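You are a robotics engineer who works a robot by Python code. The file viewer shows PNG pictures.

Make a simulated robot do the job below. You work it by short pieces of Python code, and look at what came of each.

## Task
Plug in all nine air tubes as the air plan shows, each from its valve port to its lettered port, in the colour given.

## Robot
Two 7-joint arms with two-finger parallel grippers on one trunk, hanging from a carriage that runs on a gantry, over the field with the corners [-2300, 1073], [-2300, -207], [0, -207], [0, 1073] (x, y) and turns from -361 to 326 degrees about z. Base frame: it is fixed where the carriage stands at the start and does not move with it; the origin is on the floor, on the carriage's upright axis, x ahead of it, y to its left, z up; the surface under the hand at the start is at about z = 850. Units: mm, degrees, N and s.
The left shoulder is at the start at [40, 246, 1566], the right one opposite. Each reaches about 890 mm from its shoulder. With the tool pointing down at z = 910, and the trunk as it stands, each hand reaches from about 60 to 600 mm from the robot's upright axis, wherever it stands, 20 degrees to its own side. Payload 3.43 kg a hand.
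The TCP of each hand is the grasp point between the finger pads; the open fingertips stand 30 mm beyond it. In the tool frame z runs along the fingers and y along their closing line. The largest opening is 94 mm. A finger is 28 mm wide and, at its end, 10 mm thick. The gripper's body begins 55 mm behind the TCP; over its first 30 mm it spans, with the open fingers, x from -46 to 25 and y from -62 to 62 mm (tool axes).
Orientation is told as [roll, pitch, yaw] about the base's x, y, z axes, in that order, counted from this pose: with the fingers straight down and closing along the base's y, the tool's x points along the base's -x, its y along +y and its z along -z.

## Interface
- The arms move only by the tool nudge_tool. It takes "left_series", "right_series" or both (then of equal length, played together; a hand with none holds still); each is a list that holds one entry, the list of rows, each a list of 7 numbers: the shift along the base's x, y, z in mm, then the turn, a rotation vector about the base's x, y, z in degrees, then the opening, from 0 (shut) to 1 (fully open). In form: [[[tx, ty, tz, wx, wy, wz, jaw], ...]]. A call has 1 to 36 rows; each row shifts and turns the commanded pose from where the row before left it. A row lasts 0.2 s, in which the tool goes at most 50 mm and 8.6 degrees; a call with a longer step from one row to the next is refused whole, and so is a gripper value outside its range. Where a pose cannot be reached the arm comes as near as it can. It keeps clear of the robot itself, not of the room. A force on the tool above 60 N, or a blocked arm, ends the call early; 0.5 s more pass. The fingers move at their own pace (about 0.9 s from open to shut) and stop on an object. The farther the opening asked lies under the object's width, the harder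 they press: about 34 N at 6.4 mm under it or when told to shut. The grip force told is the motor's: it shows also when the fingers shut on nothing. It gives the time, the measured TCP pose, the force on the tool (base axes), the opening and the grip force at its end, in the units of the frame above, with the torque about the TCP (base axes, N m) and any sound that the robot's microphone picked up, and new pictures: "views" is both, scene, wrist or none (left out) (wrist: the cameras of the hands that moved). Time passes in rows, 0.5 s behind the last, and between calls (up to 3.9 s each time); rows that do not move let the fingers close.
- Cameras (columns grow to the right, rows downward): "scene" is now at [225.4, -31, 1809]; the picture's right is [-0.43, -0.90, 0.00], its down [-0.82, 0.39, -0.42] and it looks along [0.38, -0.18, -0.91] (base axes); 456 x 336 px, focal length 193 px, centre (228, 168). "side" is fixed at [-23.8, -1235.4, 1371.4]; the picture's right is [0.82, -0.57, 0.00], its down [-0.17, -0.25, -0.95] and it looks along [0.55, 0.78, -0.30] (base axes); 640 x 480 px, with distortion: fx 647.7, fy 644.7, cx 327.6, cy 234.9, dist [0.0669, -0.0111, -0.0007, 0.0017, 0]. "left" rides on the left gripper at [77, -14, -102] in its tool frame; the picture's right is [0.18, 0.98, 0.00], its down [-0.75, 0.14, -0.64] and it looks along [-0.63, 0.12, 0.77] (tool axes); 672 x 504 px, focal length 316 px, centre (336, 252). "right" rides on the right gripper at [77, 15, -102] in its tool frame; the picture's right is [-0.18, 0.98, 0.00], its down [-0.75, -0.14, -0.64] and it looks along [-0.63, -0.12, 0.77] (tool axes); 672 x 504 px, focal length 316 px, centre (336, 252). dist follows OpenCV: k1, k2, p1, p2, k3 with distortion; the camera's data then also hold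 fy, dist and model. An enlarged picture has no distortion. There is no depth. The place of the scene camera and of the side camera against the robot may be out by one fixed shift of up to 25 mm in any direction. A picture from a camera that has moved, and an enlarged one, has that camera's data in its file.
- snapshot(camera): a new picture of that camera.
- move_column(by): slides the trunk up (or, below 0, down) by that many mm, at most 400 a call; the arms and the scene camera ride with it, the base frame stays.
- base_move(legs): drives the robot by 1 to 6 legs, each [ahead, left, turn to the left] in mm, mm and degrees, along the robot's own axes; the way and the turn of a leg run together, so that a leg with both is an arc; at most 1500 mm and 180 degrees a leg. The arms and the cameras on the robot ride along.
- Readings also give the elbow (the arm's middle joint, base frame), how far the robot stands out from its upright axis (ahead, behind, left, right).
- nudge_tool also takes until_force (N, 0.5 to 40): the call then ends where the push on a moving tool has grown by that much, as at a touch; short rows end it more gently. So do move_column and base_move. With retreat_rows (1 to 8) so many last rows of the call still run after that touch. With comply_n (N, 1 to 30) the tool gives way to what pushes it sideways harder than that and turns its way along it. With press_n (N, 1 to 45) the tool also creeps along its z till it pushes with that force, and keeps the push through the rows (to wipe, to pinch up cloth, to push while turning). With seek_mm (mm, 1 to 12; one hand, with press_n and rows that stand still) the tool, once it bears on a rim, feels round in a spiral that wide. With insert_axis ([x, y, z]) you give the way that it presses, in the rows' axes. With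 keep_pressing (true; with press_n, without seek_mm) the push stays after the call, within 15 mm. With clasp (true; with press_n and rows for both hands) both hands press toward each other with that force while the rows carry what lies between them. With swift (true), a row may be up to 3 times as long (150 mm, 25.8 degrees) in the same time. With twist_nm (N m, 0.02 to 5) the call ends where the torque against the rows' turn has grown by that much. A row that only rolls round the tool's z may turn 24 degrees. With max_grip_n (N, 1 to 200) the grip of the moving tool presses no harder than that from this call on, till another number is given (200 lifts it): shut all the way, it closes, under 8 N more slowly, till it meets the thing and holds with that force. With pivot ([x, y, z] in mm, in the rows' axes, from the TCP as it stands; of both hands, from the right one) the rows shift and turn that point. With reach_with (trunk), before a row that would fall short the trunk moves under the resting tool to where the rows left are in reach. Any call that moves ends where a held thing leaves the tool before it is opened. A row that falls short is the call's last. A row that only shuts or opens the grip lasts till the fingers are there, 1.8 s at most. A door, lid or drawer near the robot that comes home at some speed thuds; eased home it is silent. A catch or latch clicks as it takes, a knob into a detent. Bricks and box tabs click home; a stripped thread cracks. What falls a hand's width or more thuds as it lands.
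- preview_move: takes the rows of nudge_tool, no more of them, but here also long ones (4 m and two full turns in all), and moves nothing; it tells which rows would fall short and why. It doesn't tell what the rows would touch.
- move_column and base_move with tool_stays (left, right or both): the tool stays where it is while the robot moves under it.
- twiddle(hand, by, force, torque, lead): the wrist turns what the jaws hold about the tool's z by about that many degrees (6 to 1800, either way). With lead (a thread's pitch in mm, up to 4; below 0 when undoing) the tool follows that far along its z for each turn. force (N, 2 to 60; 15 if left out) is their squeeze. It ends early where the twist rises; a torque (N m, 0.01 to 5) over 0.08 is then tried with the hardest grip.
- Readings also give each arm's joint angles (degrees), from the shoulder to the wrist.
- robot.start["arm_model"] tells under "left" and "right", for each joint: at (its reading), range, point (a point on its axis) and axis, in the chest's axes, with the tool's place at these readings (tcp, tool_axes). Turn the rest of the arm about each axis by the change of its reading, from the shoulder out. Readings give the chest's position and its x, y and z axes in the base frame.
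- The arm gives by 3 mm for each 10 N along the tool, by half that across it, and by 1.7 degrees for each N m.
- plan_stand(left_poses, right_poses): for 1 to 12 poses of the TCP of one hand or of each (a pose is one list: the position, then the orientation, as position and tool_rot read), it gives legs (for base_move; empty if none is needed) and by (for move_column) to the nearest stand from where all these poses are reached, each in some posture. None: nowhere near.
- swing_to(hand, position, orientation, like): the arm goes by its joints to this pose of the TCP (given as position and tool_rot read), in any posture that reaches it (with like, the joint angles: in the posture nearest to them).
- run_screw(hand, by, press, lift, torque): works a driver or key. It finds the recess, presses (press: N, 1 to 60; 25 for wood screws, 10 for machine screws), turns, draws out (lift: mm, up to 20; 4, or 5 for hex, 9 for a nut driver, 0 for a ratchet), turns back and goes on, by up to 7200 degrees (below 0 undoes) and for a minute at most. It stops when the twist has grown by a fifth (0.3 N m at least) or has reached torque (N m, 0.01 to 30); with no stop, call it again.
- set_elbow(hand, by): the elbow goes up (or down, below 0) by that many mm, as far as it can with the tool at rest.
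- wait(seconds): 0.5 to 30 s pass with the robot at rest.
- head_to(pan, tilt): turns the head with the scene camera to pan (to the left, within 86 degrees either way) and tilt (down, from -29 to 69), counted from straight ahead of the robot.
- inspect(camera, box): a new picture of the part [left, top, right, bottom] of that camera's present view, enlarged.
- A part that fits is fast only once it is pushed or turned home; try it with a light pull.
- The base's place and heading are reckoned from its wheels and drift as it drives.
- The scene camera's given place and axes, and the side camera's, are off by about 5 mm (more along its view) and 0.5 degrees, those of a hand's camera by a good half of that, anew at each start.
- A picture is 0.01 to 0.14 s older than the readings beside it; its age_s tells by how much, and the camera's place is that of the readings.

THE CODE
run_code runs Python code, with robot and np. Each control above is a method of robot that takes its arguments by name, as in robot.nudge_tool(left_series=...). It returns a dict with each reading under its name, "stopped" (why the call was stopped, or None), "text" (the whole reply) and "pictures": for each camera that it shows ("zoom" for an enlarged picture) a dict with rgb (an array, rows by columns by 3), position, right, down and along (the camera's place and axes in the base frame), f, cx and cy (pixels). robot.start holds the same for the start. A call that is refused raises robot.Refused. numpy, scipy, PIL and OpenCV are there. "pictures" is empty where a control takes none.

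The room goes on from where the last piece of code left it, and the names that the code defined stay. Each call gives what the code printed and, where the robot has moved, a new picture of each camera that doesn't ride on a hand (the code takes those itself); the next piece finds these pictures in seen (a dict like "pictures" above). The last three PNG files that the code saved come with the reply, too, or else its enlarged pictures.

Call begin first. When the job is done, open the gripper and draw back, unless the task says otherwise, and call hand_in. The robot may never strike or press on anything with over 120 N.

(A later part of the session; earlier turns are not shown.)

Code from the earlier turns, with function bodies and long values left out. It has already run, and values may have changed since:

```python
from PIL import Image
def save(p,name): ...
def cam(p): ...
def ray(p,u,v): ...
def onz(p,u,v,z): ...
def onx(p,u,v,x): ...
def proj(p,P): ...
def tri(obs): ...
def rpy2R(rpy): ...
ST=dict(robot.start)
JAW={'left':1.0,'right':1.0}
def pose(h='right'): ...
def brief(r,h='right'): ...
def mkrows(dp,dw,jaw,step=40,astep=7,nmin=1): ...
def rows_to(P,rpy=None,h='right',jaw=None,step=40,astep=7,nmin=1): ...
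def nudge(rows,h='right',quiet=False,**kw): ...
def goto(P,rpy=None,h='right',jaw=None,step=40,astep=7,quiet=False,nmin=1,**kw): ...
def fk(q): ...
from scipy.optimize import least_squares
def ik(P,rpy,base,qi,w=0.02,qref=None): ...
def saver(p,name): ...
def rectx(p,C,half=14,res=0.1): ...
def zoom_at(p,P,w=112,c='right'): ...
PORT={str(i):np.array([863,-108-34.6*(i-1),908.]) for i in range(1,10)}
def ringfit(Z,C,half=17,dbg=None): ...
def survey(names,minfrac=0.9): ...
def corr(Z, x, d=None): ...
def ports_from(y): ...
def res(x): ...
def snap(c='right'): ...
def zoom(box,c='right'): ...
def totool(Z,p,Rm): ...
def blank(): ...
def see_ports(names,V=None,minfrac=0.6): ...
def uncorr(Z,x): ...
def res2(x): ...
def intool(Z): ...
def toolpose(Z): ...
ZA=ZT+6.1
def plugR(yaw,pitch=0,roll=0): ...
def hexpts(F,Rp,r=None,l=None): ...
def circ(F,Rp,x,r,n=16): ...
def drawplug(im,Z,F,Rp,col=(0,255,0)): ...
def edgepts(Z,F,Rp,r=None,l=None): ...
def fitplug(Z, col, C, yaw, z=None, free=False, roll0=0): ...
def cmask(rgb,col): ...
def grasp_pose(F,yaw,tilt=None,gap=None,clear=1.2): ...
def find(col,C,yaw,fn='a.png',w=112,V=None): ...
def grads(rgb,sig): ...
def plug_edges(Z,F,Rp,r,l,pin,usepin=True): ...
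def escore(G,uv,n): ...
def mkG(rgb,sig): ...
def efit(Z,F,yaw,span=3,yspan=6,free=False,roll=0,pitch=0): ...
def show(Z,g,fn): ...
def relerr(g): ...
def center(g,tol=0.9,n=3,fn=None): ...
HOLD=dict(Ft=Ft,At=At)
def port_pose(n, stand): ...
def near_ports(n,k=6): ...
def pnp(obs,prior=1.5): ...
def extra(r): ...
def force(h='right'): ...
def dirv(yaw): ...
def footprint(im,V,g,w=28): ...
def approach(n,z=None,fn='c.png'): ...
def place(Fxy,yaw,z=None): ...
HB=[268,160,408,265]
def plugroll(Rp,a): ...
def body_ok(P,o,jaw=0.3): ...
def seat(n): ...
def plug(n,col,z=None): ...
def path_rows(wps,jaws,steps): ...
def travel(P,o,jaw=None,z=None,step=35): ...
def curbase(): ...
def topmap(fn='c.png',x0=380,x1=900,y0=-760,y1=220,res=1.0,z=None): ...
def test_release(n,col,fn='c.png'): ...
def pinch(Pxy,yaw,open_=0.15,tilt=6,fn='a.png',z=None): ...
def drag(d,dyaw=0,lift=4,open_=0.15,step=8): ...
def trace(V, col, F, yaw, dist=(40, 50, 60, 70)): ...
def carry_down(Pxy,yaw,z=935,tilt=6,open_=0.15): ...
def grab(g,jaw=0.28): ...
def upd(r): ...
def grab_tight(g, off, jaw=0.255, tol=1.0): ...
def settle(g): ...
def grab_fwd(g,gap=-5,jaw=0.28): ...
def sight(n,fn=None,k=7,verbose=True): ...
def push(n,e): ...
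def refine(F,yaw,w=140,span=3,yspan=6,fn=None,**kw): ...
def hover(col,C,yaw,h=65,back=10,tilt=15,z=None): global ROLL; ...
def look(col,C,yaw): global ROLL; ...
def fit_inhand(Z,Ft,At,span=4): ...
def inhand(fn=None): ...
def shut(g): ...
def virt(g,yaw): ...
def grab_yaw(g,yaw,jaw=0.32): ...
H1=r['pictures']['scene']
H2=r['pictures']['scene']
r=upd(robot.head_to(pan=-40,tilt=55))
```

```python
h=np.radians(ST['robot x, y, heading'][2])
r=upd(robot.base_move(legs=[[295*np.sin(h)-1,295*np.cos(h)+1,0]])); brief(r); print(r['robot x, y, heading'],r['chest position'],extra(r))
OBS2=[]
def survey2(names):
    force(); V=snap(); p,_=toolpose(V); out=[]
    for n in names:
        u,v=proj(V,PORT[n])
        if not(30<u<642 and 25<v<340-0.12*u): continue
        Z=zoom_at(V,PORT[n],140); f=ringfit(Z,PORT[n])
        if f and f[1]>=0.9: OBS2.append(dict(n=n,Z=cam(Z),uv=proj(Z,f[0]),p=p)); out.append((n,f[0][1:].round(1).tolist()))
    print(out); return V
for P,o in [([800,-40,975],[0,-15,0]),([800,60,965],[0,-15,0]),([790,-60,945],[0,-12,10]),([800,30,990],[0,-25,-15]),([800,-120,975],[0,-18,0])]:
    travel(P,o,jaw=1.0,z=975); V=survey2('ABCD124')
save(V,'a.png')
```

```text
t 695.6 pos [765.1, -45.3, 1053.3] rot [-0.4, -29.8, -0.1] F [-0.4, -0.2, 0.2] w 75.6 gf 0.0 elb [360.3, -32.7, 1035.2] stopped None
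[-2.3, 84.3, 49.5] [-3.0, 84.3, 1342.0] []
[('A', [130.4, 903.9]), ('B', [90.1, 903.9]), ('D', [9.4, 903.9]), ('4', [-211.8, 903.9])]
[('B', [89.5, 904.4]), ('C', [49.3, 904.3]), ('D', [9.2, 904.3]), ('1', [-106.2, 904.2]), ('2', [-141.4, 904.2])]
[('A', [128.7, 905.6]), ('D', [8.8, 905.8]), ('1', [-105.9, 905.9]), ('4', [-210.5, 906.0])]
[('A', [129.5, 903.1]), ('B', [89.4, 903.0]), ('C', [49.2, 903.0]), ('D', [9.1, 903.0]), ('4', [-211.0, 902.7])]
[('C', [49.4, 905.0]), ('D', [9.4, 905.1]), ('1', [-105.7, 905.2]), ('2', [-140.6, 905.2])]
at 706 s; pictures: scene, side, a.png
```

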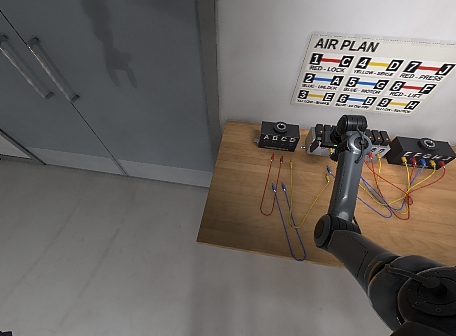

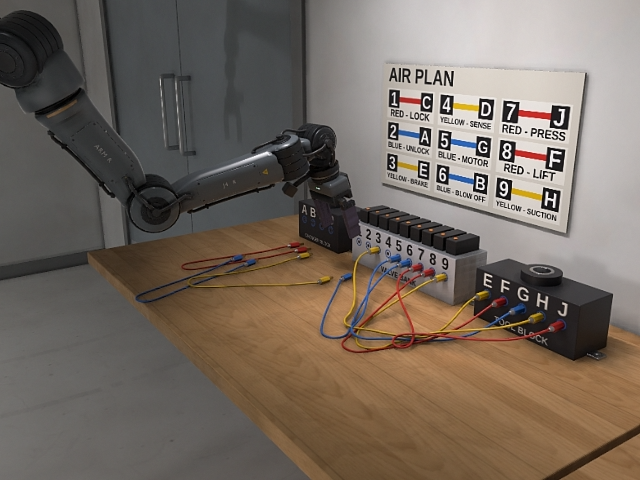

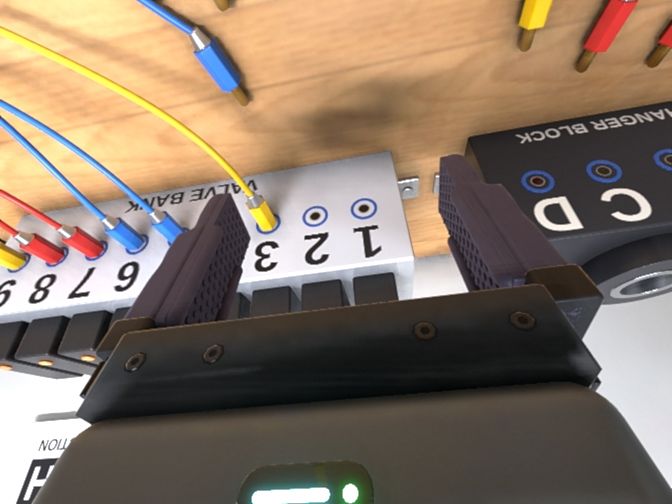

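```python
keys=[]
for o in OBS2:
    k=tuple(o['p'].round(1))
    if k not in keys: keys.append(k)
    o['v']=keys.index(k)
def ports2(y):
    d=np.array([np.sin(np.radians(y[3])),-np.cos(np.radians(y[3])),0])
    D={str(i):y[:3]+d*35*(i-1) for i in range(1,10)}
    for i,n in enumerate('DCBA'): D[n]=y[:3]+np.array([y[5],0,y[6]])-d*(y[4]+40*i)
    return D
def res3(x):
    D=ports2(x[:7]); nv=x[7:].reshape(-1,6)
    return np.r_[np.concatenate([(proj(corr(o['Z'],np.zeros(6),np.r_[nv[o['v']],o['p']]),D[o['n']])-o['uv'])/0.5 for o in OBS2]),(nv/np.array([.7,.7,.7,.08,.08,.08])).ravel()]
s3=least_squares(res3,np.r_[867,-106,905,0,115,0,0,np.zeros(6*len(keys))]); print(s3.x[:7],np.std(s3.fun[:2*len(OBS2)]))
PORT_OLD={k:v.copy() for k,v in PORT.items()}
D=ports2(s3.x[:7]); sh=D['1']-PORT['1']; print('shift',sh)
for n in 'EFGHJ': PORT[n]=PORT[n]+sh
PORT.update(D)
g=hover('y',[733,-158],15,tilt=16)
```

```text
[ 866.93 -105.79  904.68    0.05  115.     -0.04    0.13] 0.11583065938176638
shift [-0.19  0.99 -0.34]
plug F [ 741.53 -162.22  855.6 ] yaw 9.2 roll -16.3 err 0.27 area 290
refined F [ 741.15 -162.24  855.6 ] yaw 8.8 score 0.47
refined F [ 740.23 -164.16  856.5 ] yaw 9.4 score 0.45
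roll 0
at 708 s; pictures: scene, side, a.png, b.png
```

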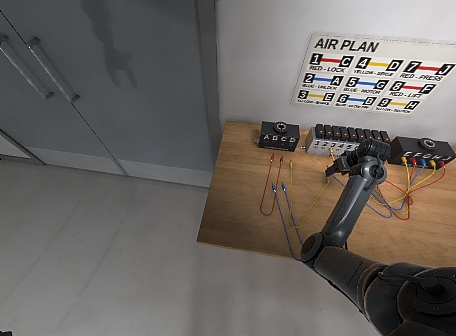

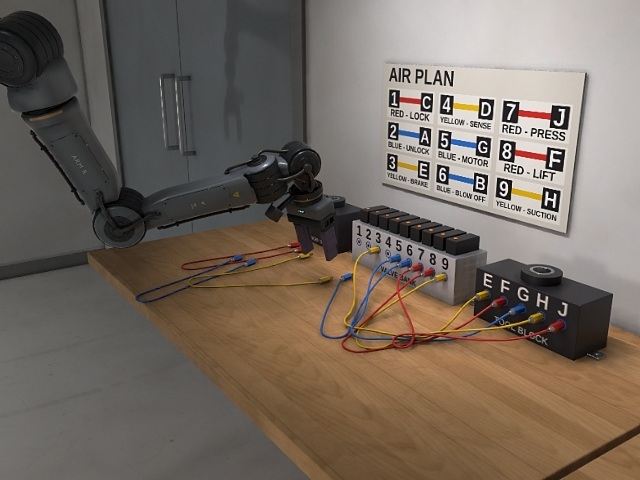

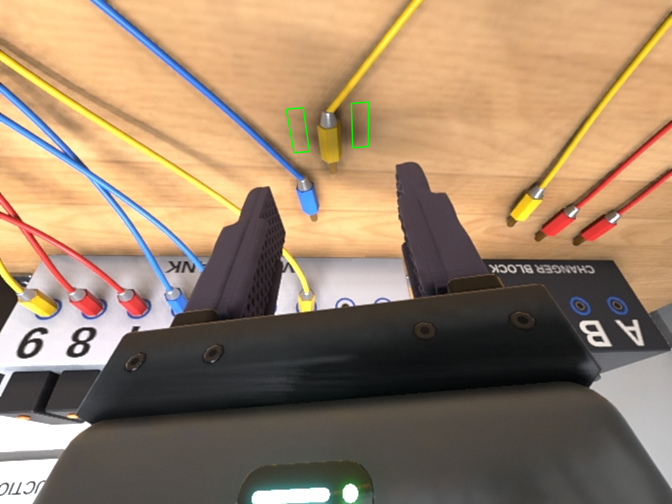

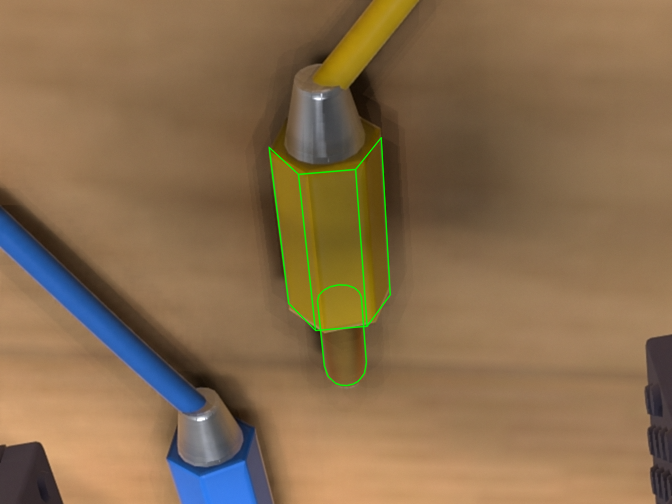

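```python
def body_ok(P,o,jaw=0.3):
    Rm=rpy2R(o); hw=50
    pts=np.array([P+Rm@np.array([-46,y,z]) for y in np.linspace(-hw,hw,9) for z in(-55,-70)]+[P+Rm@np.array([-25,y,-55]) for y in(-62,62)])
    bad=(pts[:,0]>863)&(pts[:,2]<955) | (pts[:,0]>870)&(pts[:,2]<982)&(pts[:,1]>-415)&(pts[:,1]<-80)
    return not bad.any()
grab_fwd(g,gap=2)
place([715,-88],-10,z=905)
g=hover('b',[783,-172],15,tilt=15)
```

```text
low corner 850.2
  width 12.5
placed []
plug F [ 792.12 -173.43  855.6 ] yaw 13.0 roll 26.7 err 0.59 area 266
refined F [ 791.25 -173.2   855.6 ] yaw 12.9 score 0.42
refined F [ 790.62 -173.94  856.5 ] yaw 14.0 score 0.48
roll 30
at 723 s; pictures: scene, side, a.png, b.png
```

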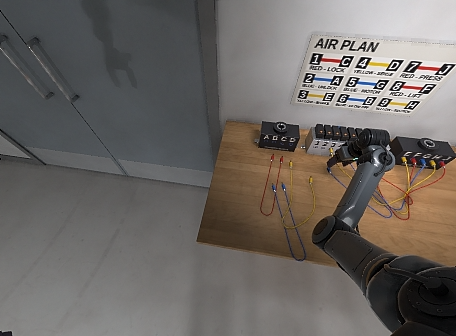

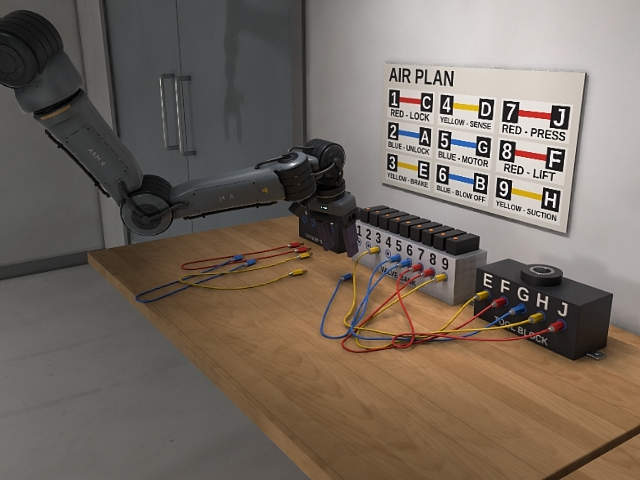

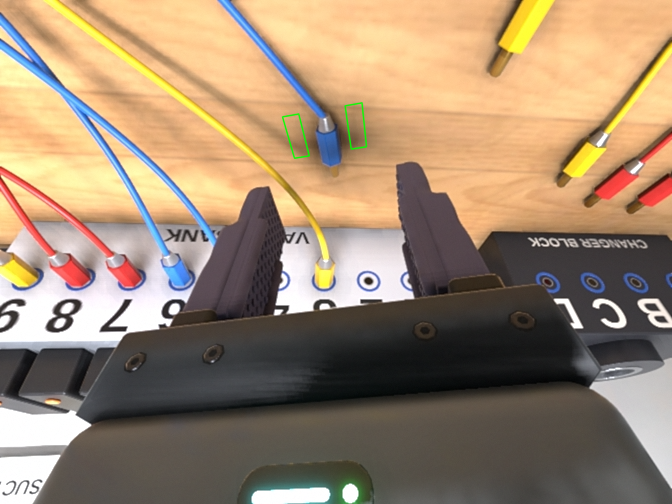

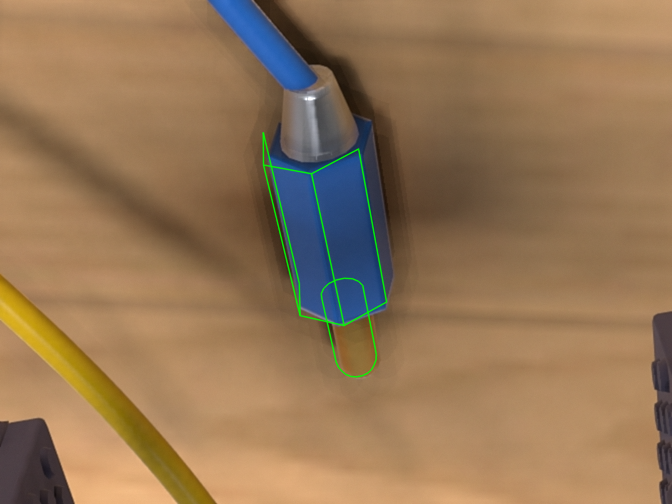

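```python
grab_fwd(g,gap=2,jaw=0.26)
place([826,-50],15,z=905)
g=hover('y',[704,-86],-10,tilt=18)
topmap()
```

```text
low corner 850.7
  width 12.1
placed []
plug F [718.57 -88.68 855.6 ] yaw -6.6 roll 2.2 err 0.34 area 258
refined F [718.2 -88.7 855.6] yaw -6.6 score 0.69
roll 0
at 738 s; pictures: scene, side, a.png, b.png, c.png
```

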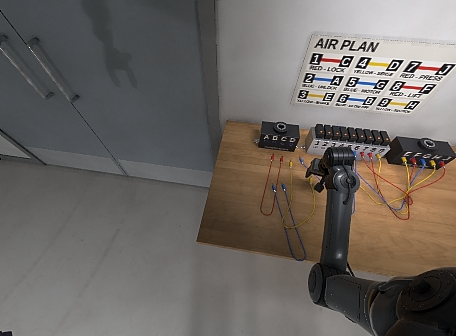

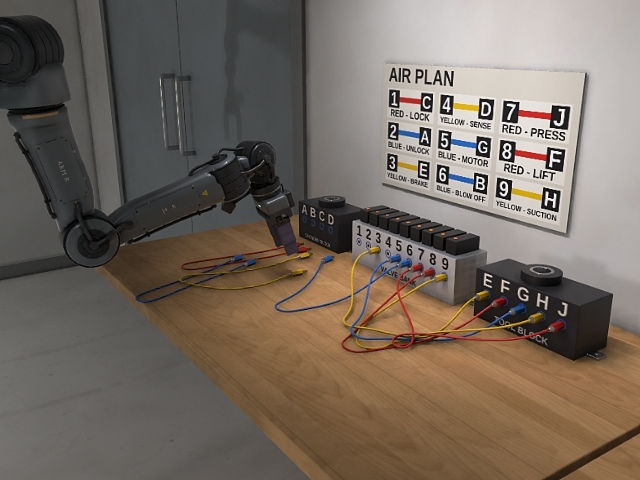

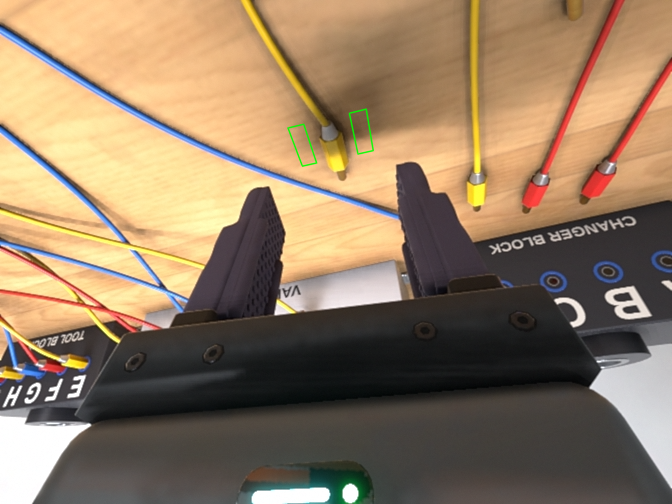

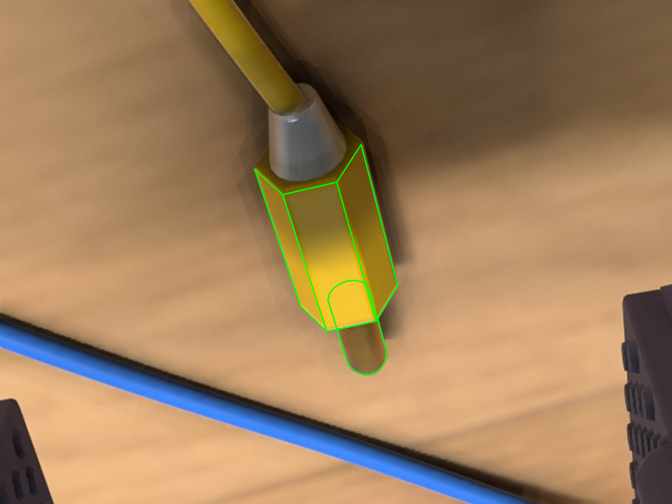

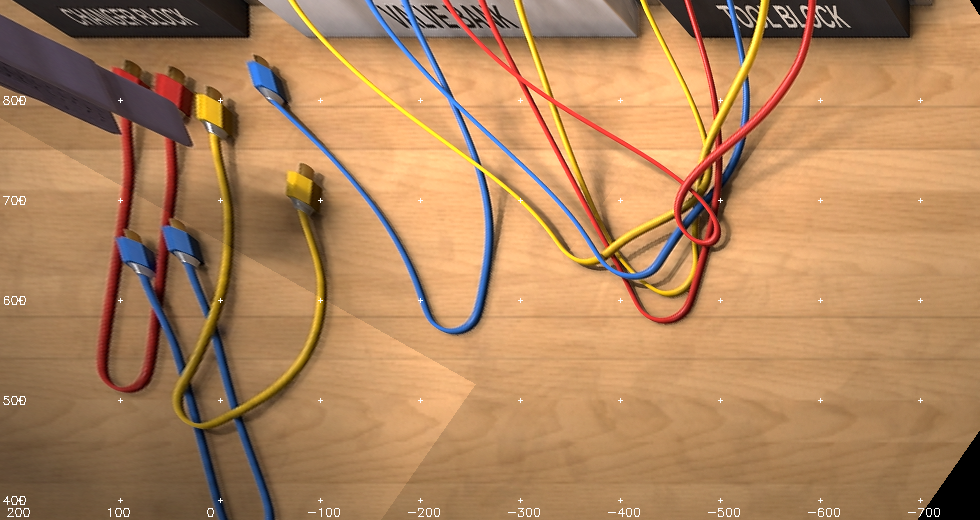

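```python
grab(g); plug('4','y',z=960)
cimg=Image.open('c.png').copy()
topmap('m.png'); cimg.save('c.png')
```

```text
refined F [718.56 -88.63 855.6 ] yaw -6.9 score 0.73
refined F [719.03 -89.74 855.6 ] yaw -6.7 score 0.71
  touch [-0.3, -0.1, 0.0] off [ 0.33 -0.33 -0.79]
  shut [0.4, 0.4, 2.3] low corner z 850.3
held: width 12.4 Ft [-18.66   0.    28.5 ] gap 4.3 fit [ 1.13  0.36 -1.3 ] 0.68 after lift [-0.25  0.23  5.02] 0.72 []
  rings 3271 shift [-0.5 -0.6  1.1] e 0.2 port-tip [ 6.4 -1.1  1.9] pitch -0.0
  aim [(6.4, -1.1, 0.7, 0), (3.2, -0.6, 0.4, 0), (0.6, -0.1, 0.1, 0), (-2.3, 0.4, 0.2, 0), (-3.3, -0.0, -0.2, 0)]
   [(5.7, -2.0, -1.0, -0.0), (7.0, -5.0, -1.0, -2.0), (9.1, -4.0, 2.0, 2.0), (11.1, -9.0, -0.0, 2.0), (12.4, -11.0, -2.0, 2.0), (14.9, -10.0, -1.0, -0.0)] [(762.2, 'heard: snap')]
  rings 3271 shift [0.8 0.4 0.8] e 0.6 port-tip [-15.    0.1   1.2] pitch -1.1
  seated with [-16.6  -0.2   3.8]
  rings 3271 shift [0.6 0.  0.9] e 0.5 port-tip [-14.9   0.1   0.9] pitch 0.1
  pull [ 7.7 -2.1 -5.5]
released 4 [] None
at 773 s; pictures: scene, side, b.png, m.png, c.png
```

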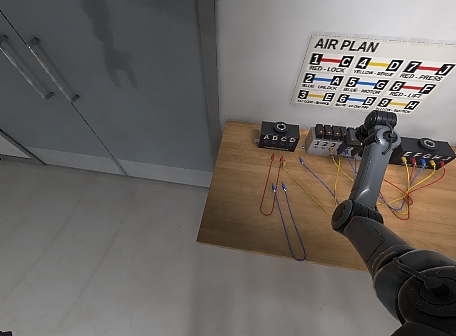

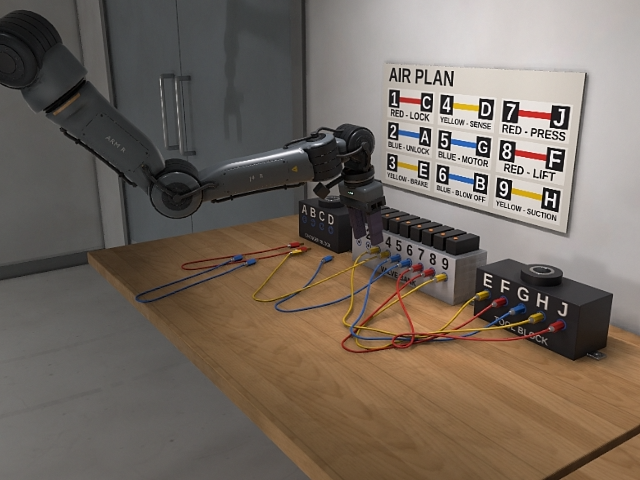

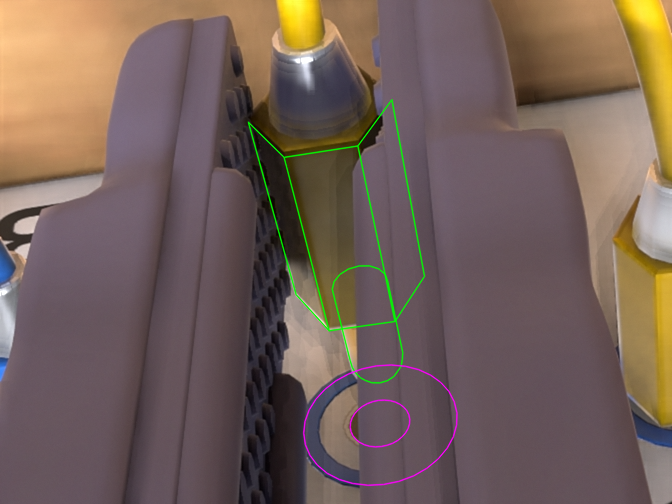

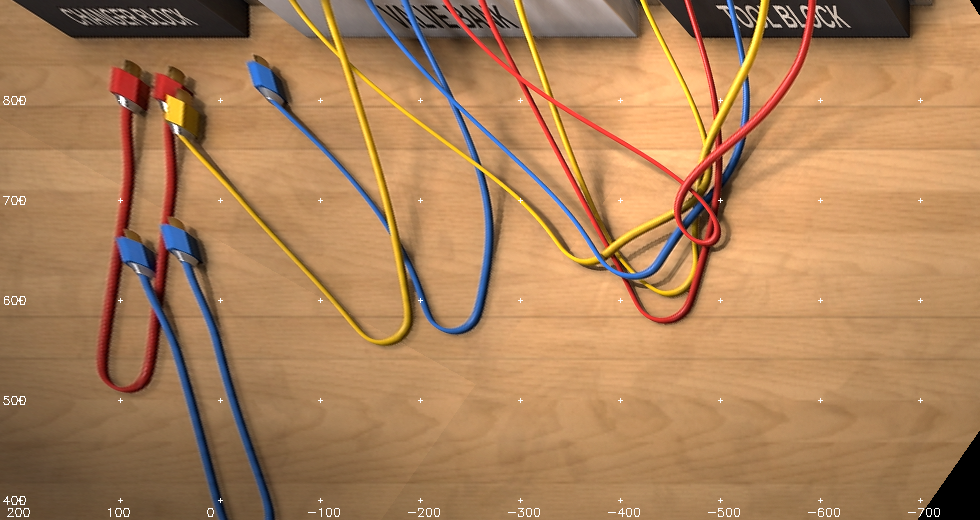

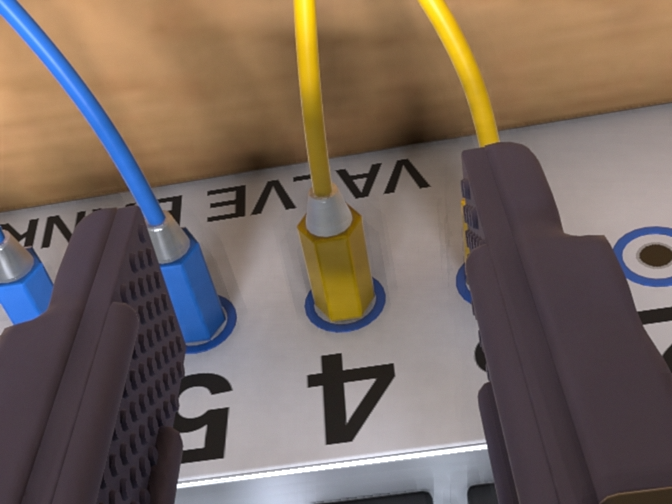

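```python
g=hover('y',[782,35],5,tilt=15)
```

```text
plug F [791.47  29.38 855.6 ] yaw -4.0 roll -26.2 err 0.33 area 263
refined F [790.65  32.86 855.6 ] yaw -1.0 score 0.39
refined F [790.    29.26 856.5 ] yaw -4.2 score 0.62
roll 30
at 775 s; pictures: scene, side, a.png, b.png
```

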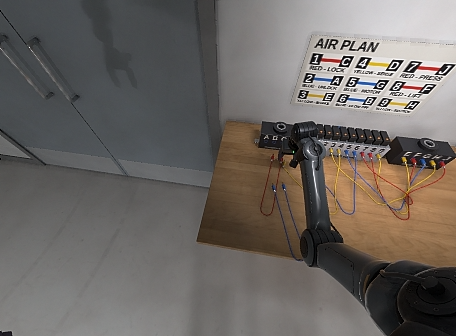

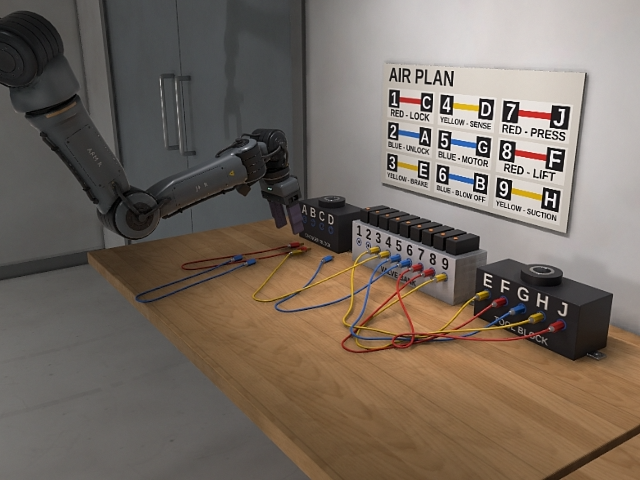

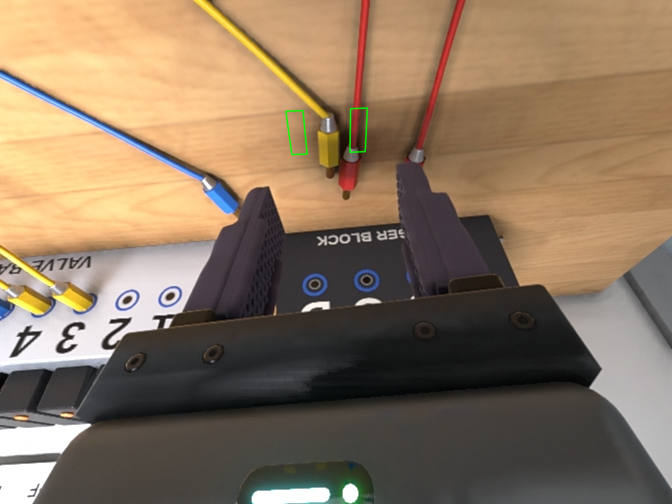

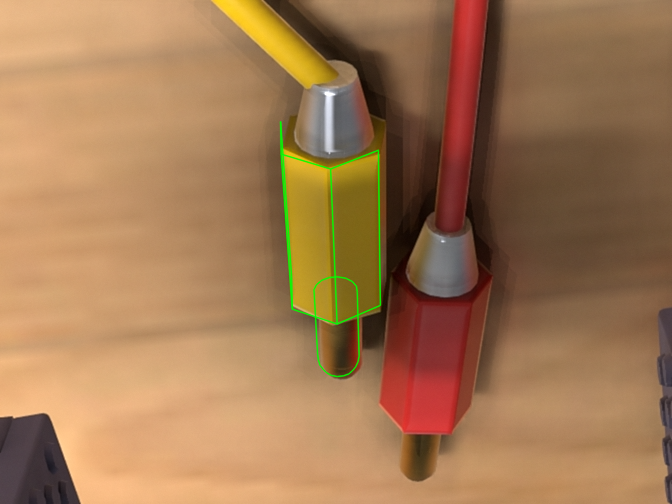

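```python
GAP=7
g,low=grab_tight(g,-3.5,jaw=0.235)
GAP=4.5
```

```text
refined F [792.2   29.62 856.5 ] yaw -4.7 score 0.52
  above, off [  0.15  -0.95 -16.98]
  down: low corner 854.2 [-1.1, -0.2, 1.4]
refined F [789.83  29.71 856.5 ] yaw -4.0 score 0.42
at 780 s; pictures: scene, side, a.png
```

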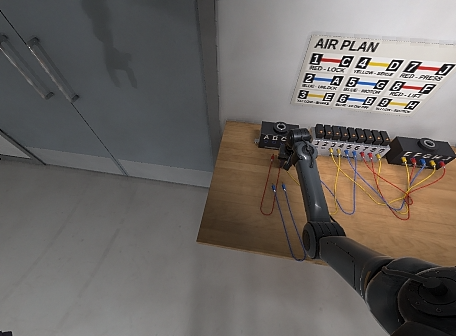

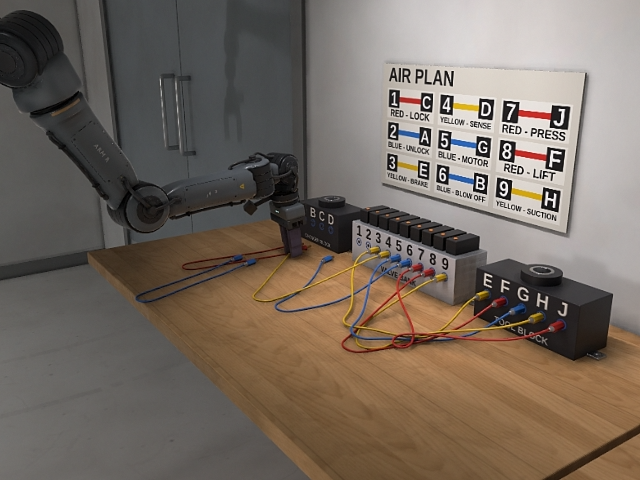

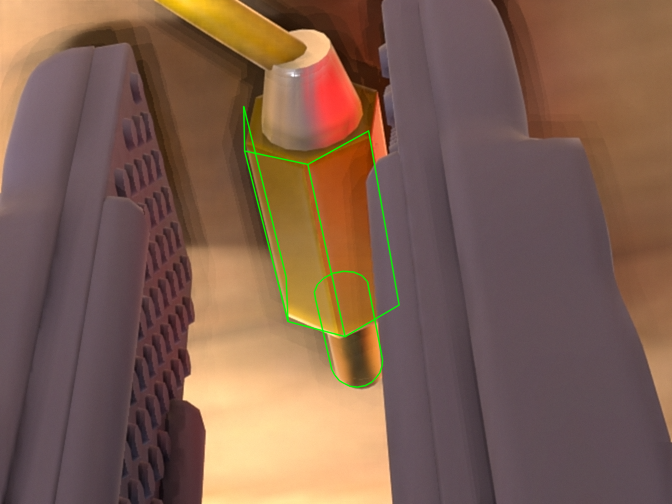

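```python
jw=JAW['right']
r=nudge([[0,0,0.8,0,0,0,jw]]+mkrows([0,-20,0],[0,0,0],jw,2.5)+mkrows([1.5,3,0],[0,0,0],jw,2),until_force=5)
r=nudge([[0,0,-1,0,0,0,jw]]*9,until_force=3); p,Rm=pose(); print((p+Rm@np.array([14,0,30]))[2])
F0=p+dirv(-4)*25; F0[2]=ZA; gs=[]
for ROLL in (0,15,30,45):
    gs.append(refine(F0+[0,3,0],-4,span=5,yspan=9))
i=int(np.argmax([a['score'] for a in gs])); ROLL=(0,15,30,45)[i]; g=gs[i]; print(ROLL); show(g['Z'],g,'a.png'); save(snap(),'b.png')
```

```text
t 783.1 pos [768.2, 11.5, 885.5] rot [0.0, -8.3, -4.1] F [-0.2, 0.5, 0.3] w 22.6 gf 0.1 elb [380.2, -34.9, 1047.7] stopped None
t 784.8 pos [767.3, 10.1, 881.3] rot [0.0, -8.3, -4.1] F [-0.1, -0.7, 0.6] w 22.6 gf 0.0 elb [381.8, -33.3, 1045.2] stopped stopped in row 6 (right hand): the force on the tool changed by as much as was asked; the commanded pose now lies on the row's line, as far along as the tool got
849.5932395139173
refined F [794.74  10.14 855.6 ] yaw -3.9 score 0.60
refined F [793.65  12.36 856.5 ] yaw -3.2 score 0.42
refined F [793.09   9.45 856.5 ] yaw -7.4 score 0.42
refined F [793.13   9.16 856.5 ] yaw -4.7 score 0.46
0
at 785 s; pictures: scene, side, a.png, b.png
```

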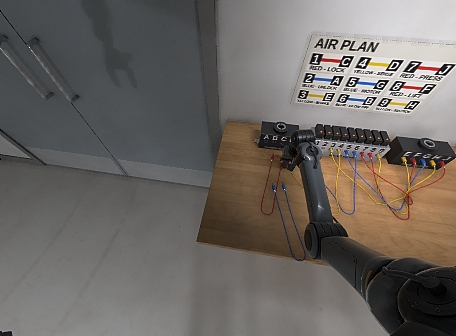

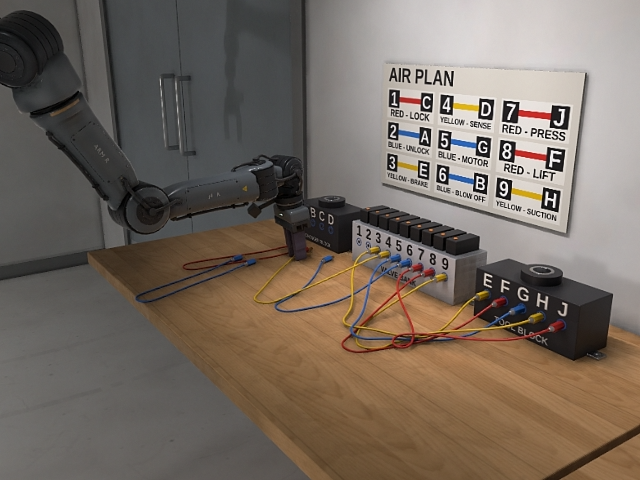

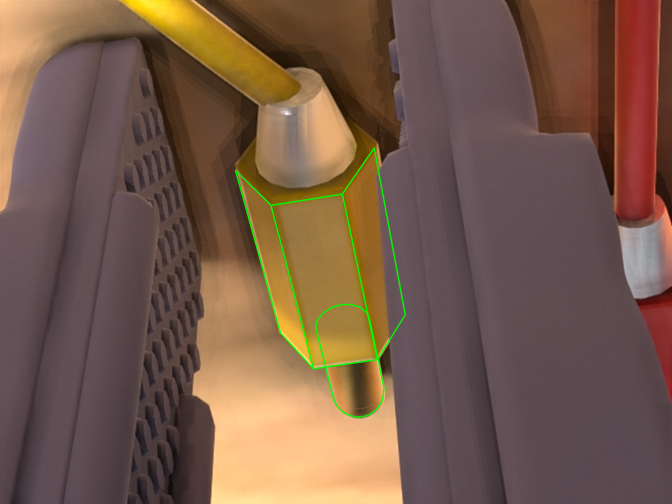

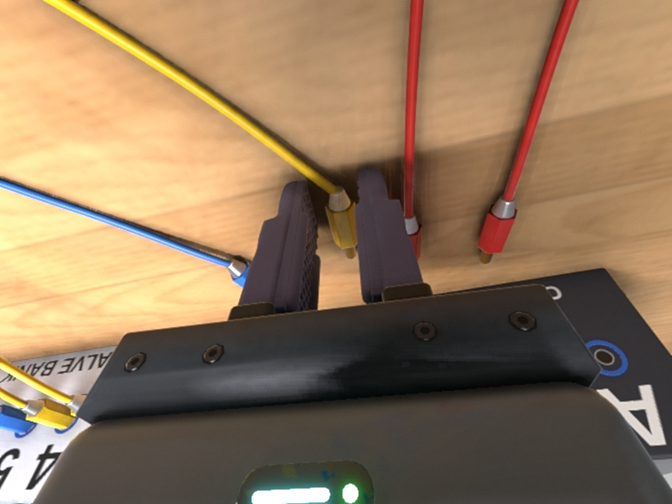

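```python
g=settle(g); shut(g); plug('D','y',z=930)
cimg=Image.open('c.png').copy()
travel([760,60,975],[0,-20,0],jaw=0.6)
topmap('m.png'); cimg.save('c.png')
```

```text
off [ 5.64  1.32 -1.4 ]
refined F [792.07  10.67 855.6 ] yaw -4.2 score 0.72
  off [-1.99 -0.14  1.15]
refined F [795.33  10.53 855.6 ] yaw -3.9 score 0.68
  off [ 2.    0.73 -0.45]
refined F [795.29   9.68 855.6 ] yaw -4.1 score 0.71
  off [ 0.78  0.23 -0.85]
  shut [-0.4, 1.1, 1.8] low corner z 849.8
held: width 12.6 Ft [-17.71   0.    28.49] gap 3.9 fit [-1.78  0.35 -0.33] 0.64 after lift [0.88 0.31 0.08] 0.66 []
  rings CB1A23 shift [-0.6 -1.2  1.1] e 1.5 port-tip [ 8.7 -1.   4. ] pitch 0.1
  rings CB1A23 shift [ 0.3 -0.6  0.9] e 0.8 port-tip [9.7 0.3 1.9] pitch 0.1
  aim [(9.7, 0.3, 0.7, 0), (5.9, -0.4, -0.1, 0), (2.1, -0.3, 0.1, -1), (-0.4, 0.2, -0.5, 0), (-2.3, -0.0, -0.2, -1), (-3.7, 0.1, -0.2, -2)]
   [(5.9, -4.0, -1.0, 2.0), (6.5, -3.0, -1.0, 0.0), (10.0, -5.0, 1.0, 2.0), (10.5, -8.0, 0.0, 4.0), (11.1, -11.0, 1.0, 4.0), (13.7, -9.0, 1.0, -0.0)] [(809.2, 'heard: snap')]
  rings CB1A2 shift [ 0.1 -0.7 -0.6] e 1.7 port-tip [-14.2  -0.    1.1] pitch -1.2
  seated with [-19.3  -1.5   4.8]
  rings CB1A2 shift [ 0.2 -0.7  0.5] e 0.5 port-tip [-14.1   0.    0.7] pitch 0.3
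  pull [ 6.  -2.3 -3.8]
released D [] None
at 824 s; pictures: scene, side, b.png, m.png, c.png
```

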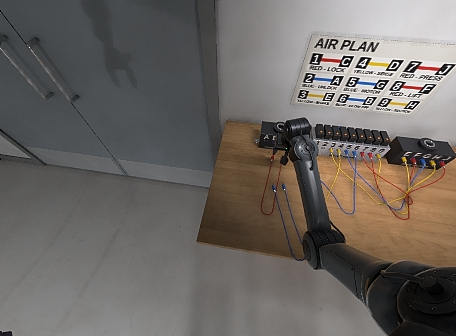

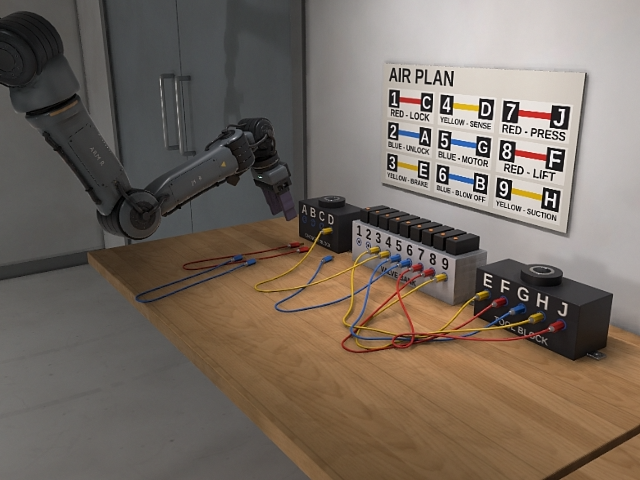

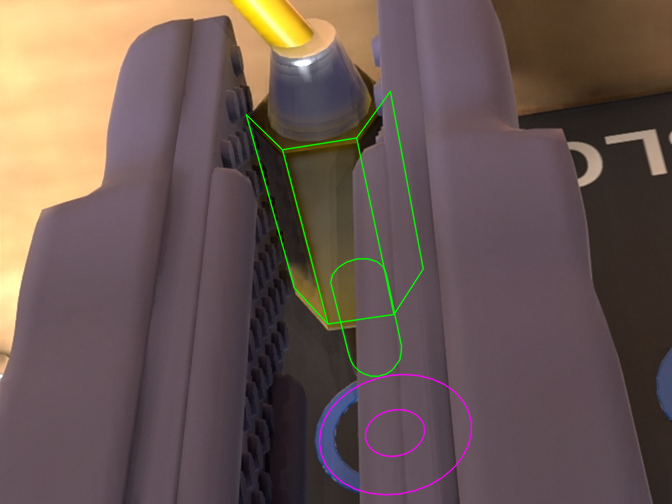

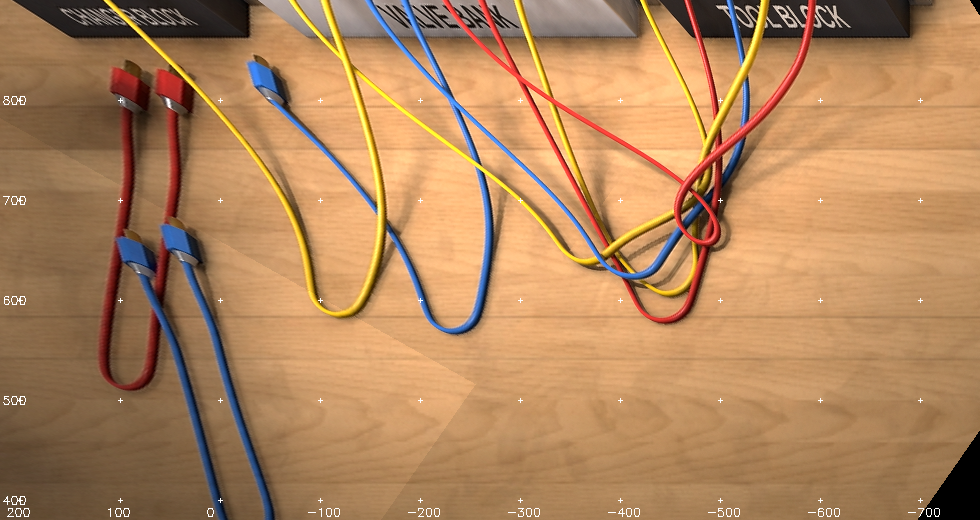

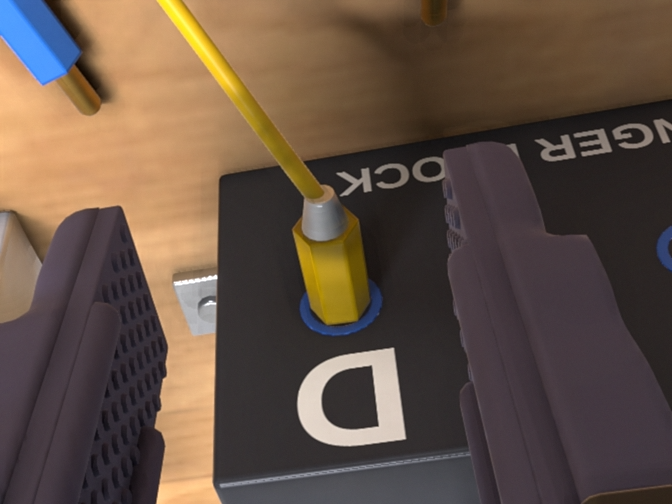

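```python
g=hover('b',[643,80],15,tilt=22)
```

```text
plug F [653.23  77.3  855.6 ] yaw 15.7 roll 6.9 err 0.37 area 276
refined F [652.79  77.15 855.6 ] yaw 16.1 score 0.65
roll 0
at 826 s; pictures: scene, side, a.png, b.png
```

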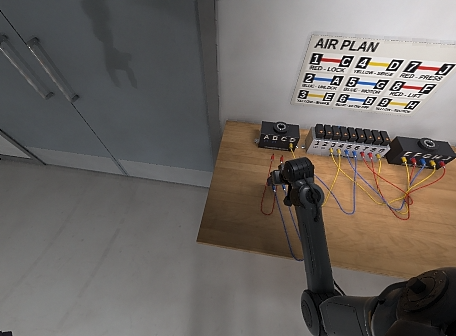

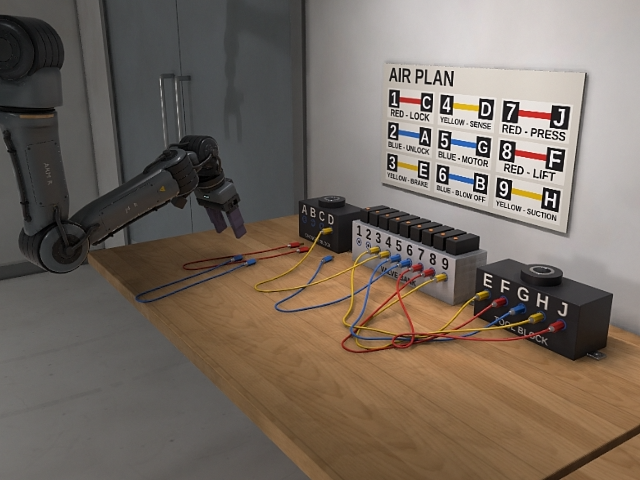

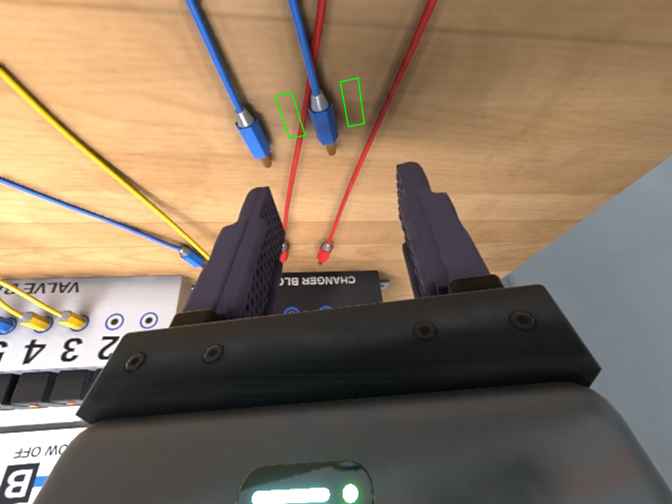

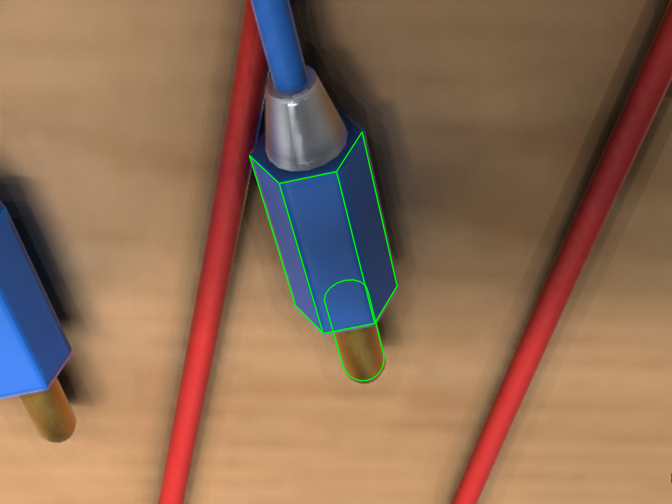

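```python
V=snap(); C=onz(V,253,137,ZA); print(C)
g=hover('b',C,15,tilt=22)
P,o=grasp_pose(g['F'],g['yaw']); print(robot.preview_move(right_series=[path_rows([(P+[0,0,55],[0,-12,o[2]]),(P+[0,0,16],o),(P,o),(P+[0,0,32],o)],[.3]*4,[15]*4)])['text'])
```

```text
[653.8   29.86 855.6 ]
plug F [666.51  34.11 855.6 ] yaw 14.7 roll -20.9 err 0.52 area 252
refined F [665.85  34.   855.6 ] yaw 14.7 score 0.66
roll 0
every row is in reach
at 828 s; pictures: scene, side, a.png, b.png
```

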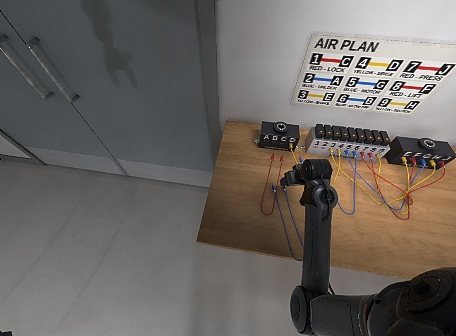

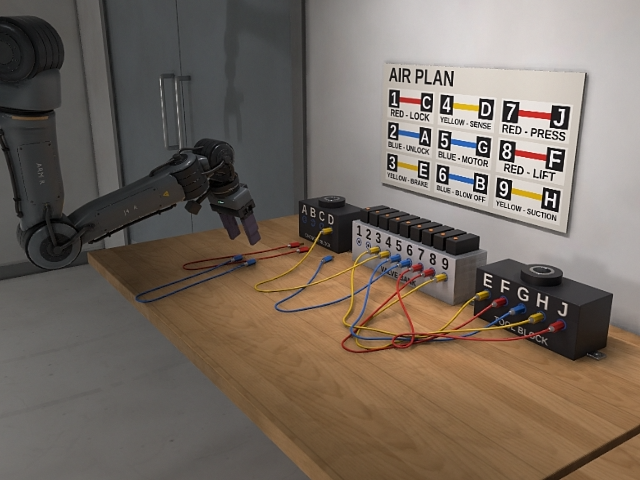

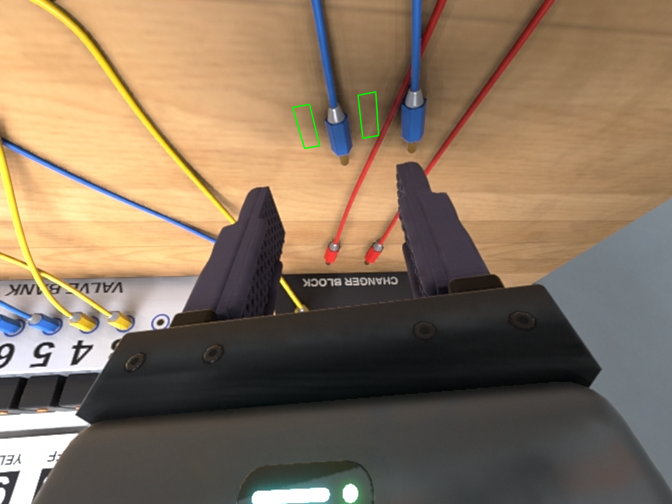

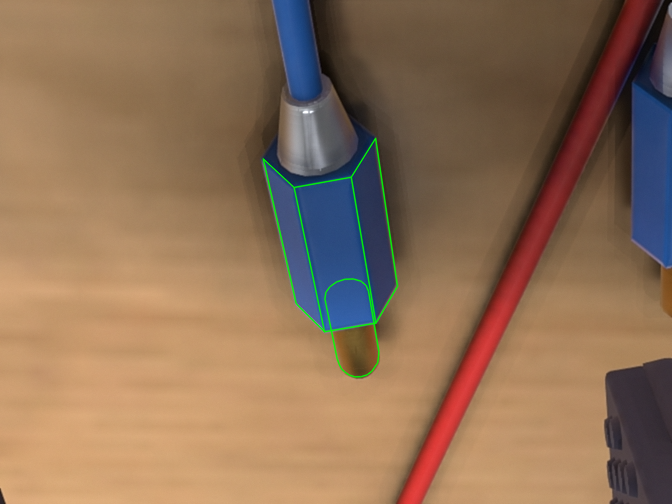

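```python
grab(g,jaw=0.25); plug('2','b',z=960)
cimg=Image.open('c.png').copy()
topmap('m.png'); cimg.save('c.png')
```

```text
refined F [665.67  34.33 855.6 ] yaw 15.3 score 0.69
refined F [666.21  35.13 855.6 ] yaw 15.3 score 0.70
  touch [0.4, 0.6, 1.3] off [ 2.17 -0.73 -0.82]
refined F [666.41  33.88 855.6 ] yaw 15.2 score 0.69
  touch [-0.1, 0.6, -0.9] off [ 0.71 -0.48 -1.48]
  shut [-0.9, 1.0, 3.5] low corner z 850.8
held: width 12.5 Ft [-16.62   0.    28.15] gap 2.3 fit [-0.7  -0.08  0.08] 0.67 after lift [0.   0.23 2.34] 0.69 []
  rings 14D shift [ 0.2 -0.   0.5] e 0.2 port-tip [ 9.6 -1.7  0.4] pitch -0.3
  rings 14D shift [-0.4  0.3  0.4] e 0.3 port-tip [ 8.6 -0.8  0.6] pitch -0.3
  aim [(8.6, -0.8, -0.6, 0), (4.6, 0.4, -0.8, 0), (0.7, -0.8, 0.5, 0), (-2.2, -0.0, -0.5, 0), (-3.2, 0.2, -0.6, -1)]
   [(3.2, -2.0, 1.0, 0.0), (5.3, -3.0, -1.0, -1.0), (6.9, -4.0, -0.0, -1.0), (8.8, -6.0, -3.0, -2.0), (9.2, -10.0, -1.0, 2.0), (15.1, -8.0, 1.0, 2.0)] [(855.4, 'heard: snap')]
  rings 146 shift [1.1 0.1 0.7] e 0.3 port-tip [-14.8   0.1   0.8] pitch -1.3
  seated with [-19.2  -0.4   3.9]
  rings 146 shift [1.  0.3 0.3] e 0.1 port-tip [-14.8   0.1   0.5] pitch -0.4
  pull [ 3.7 -0.8 -5.3]
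released 2 [] None
at 867 s; pictures: scene, side, b.png, m.png, c.png
```

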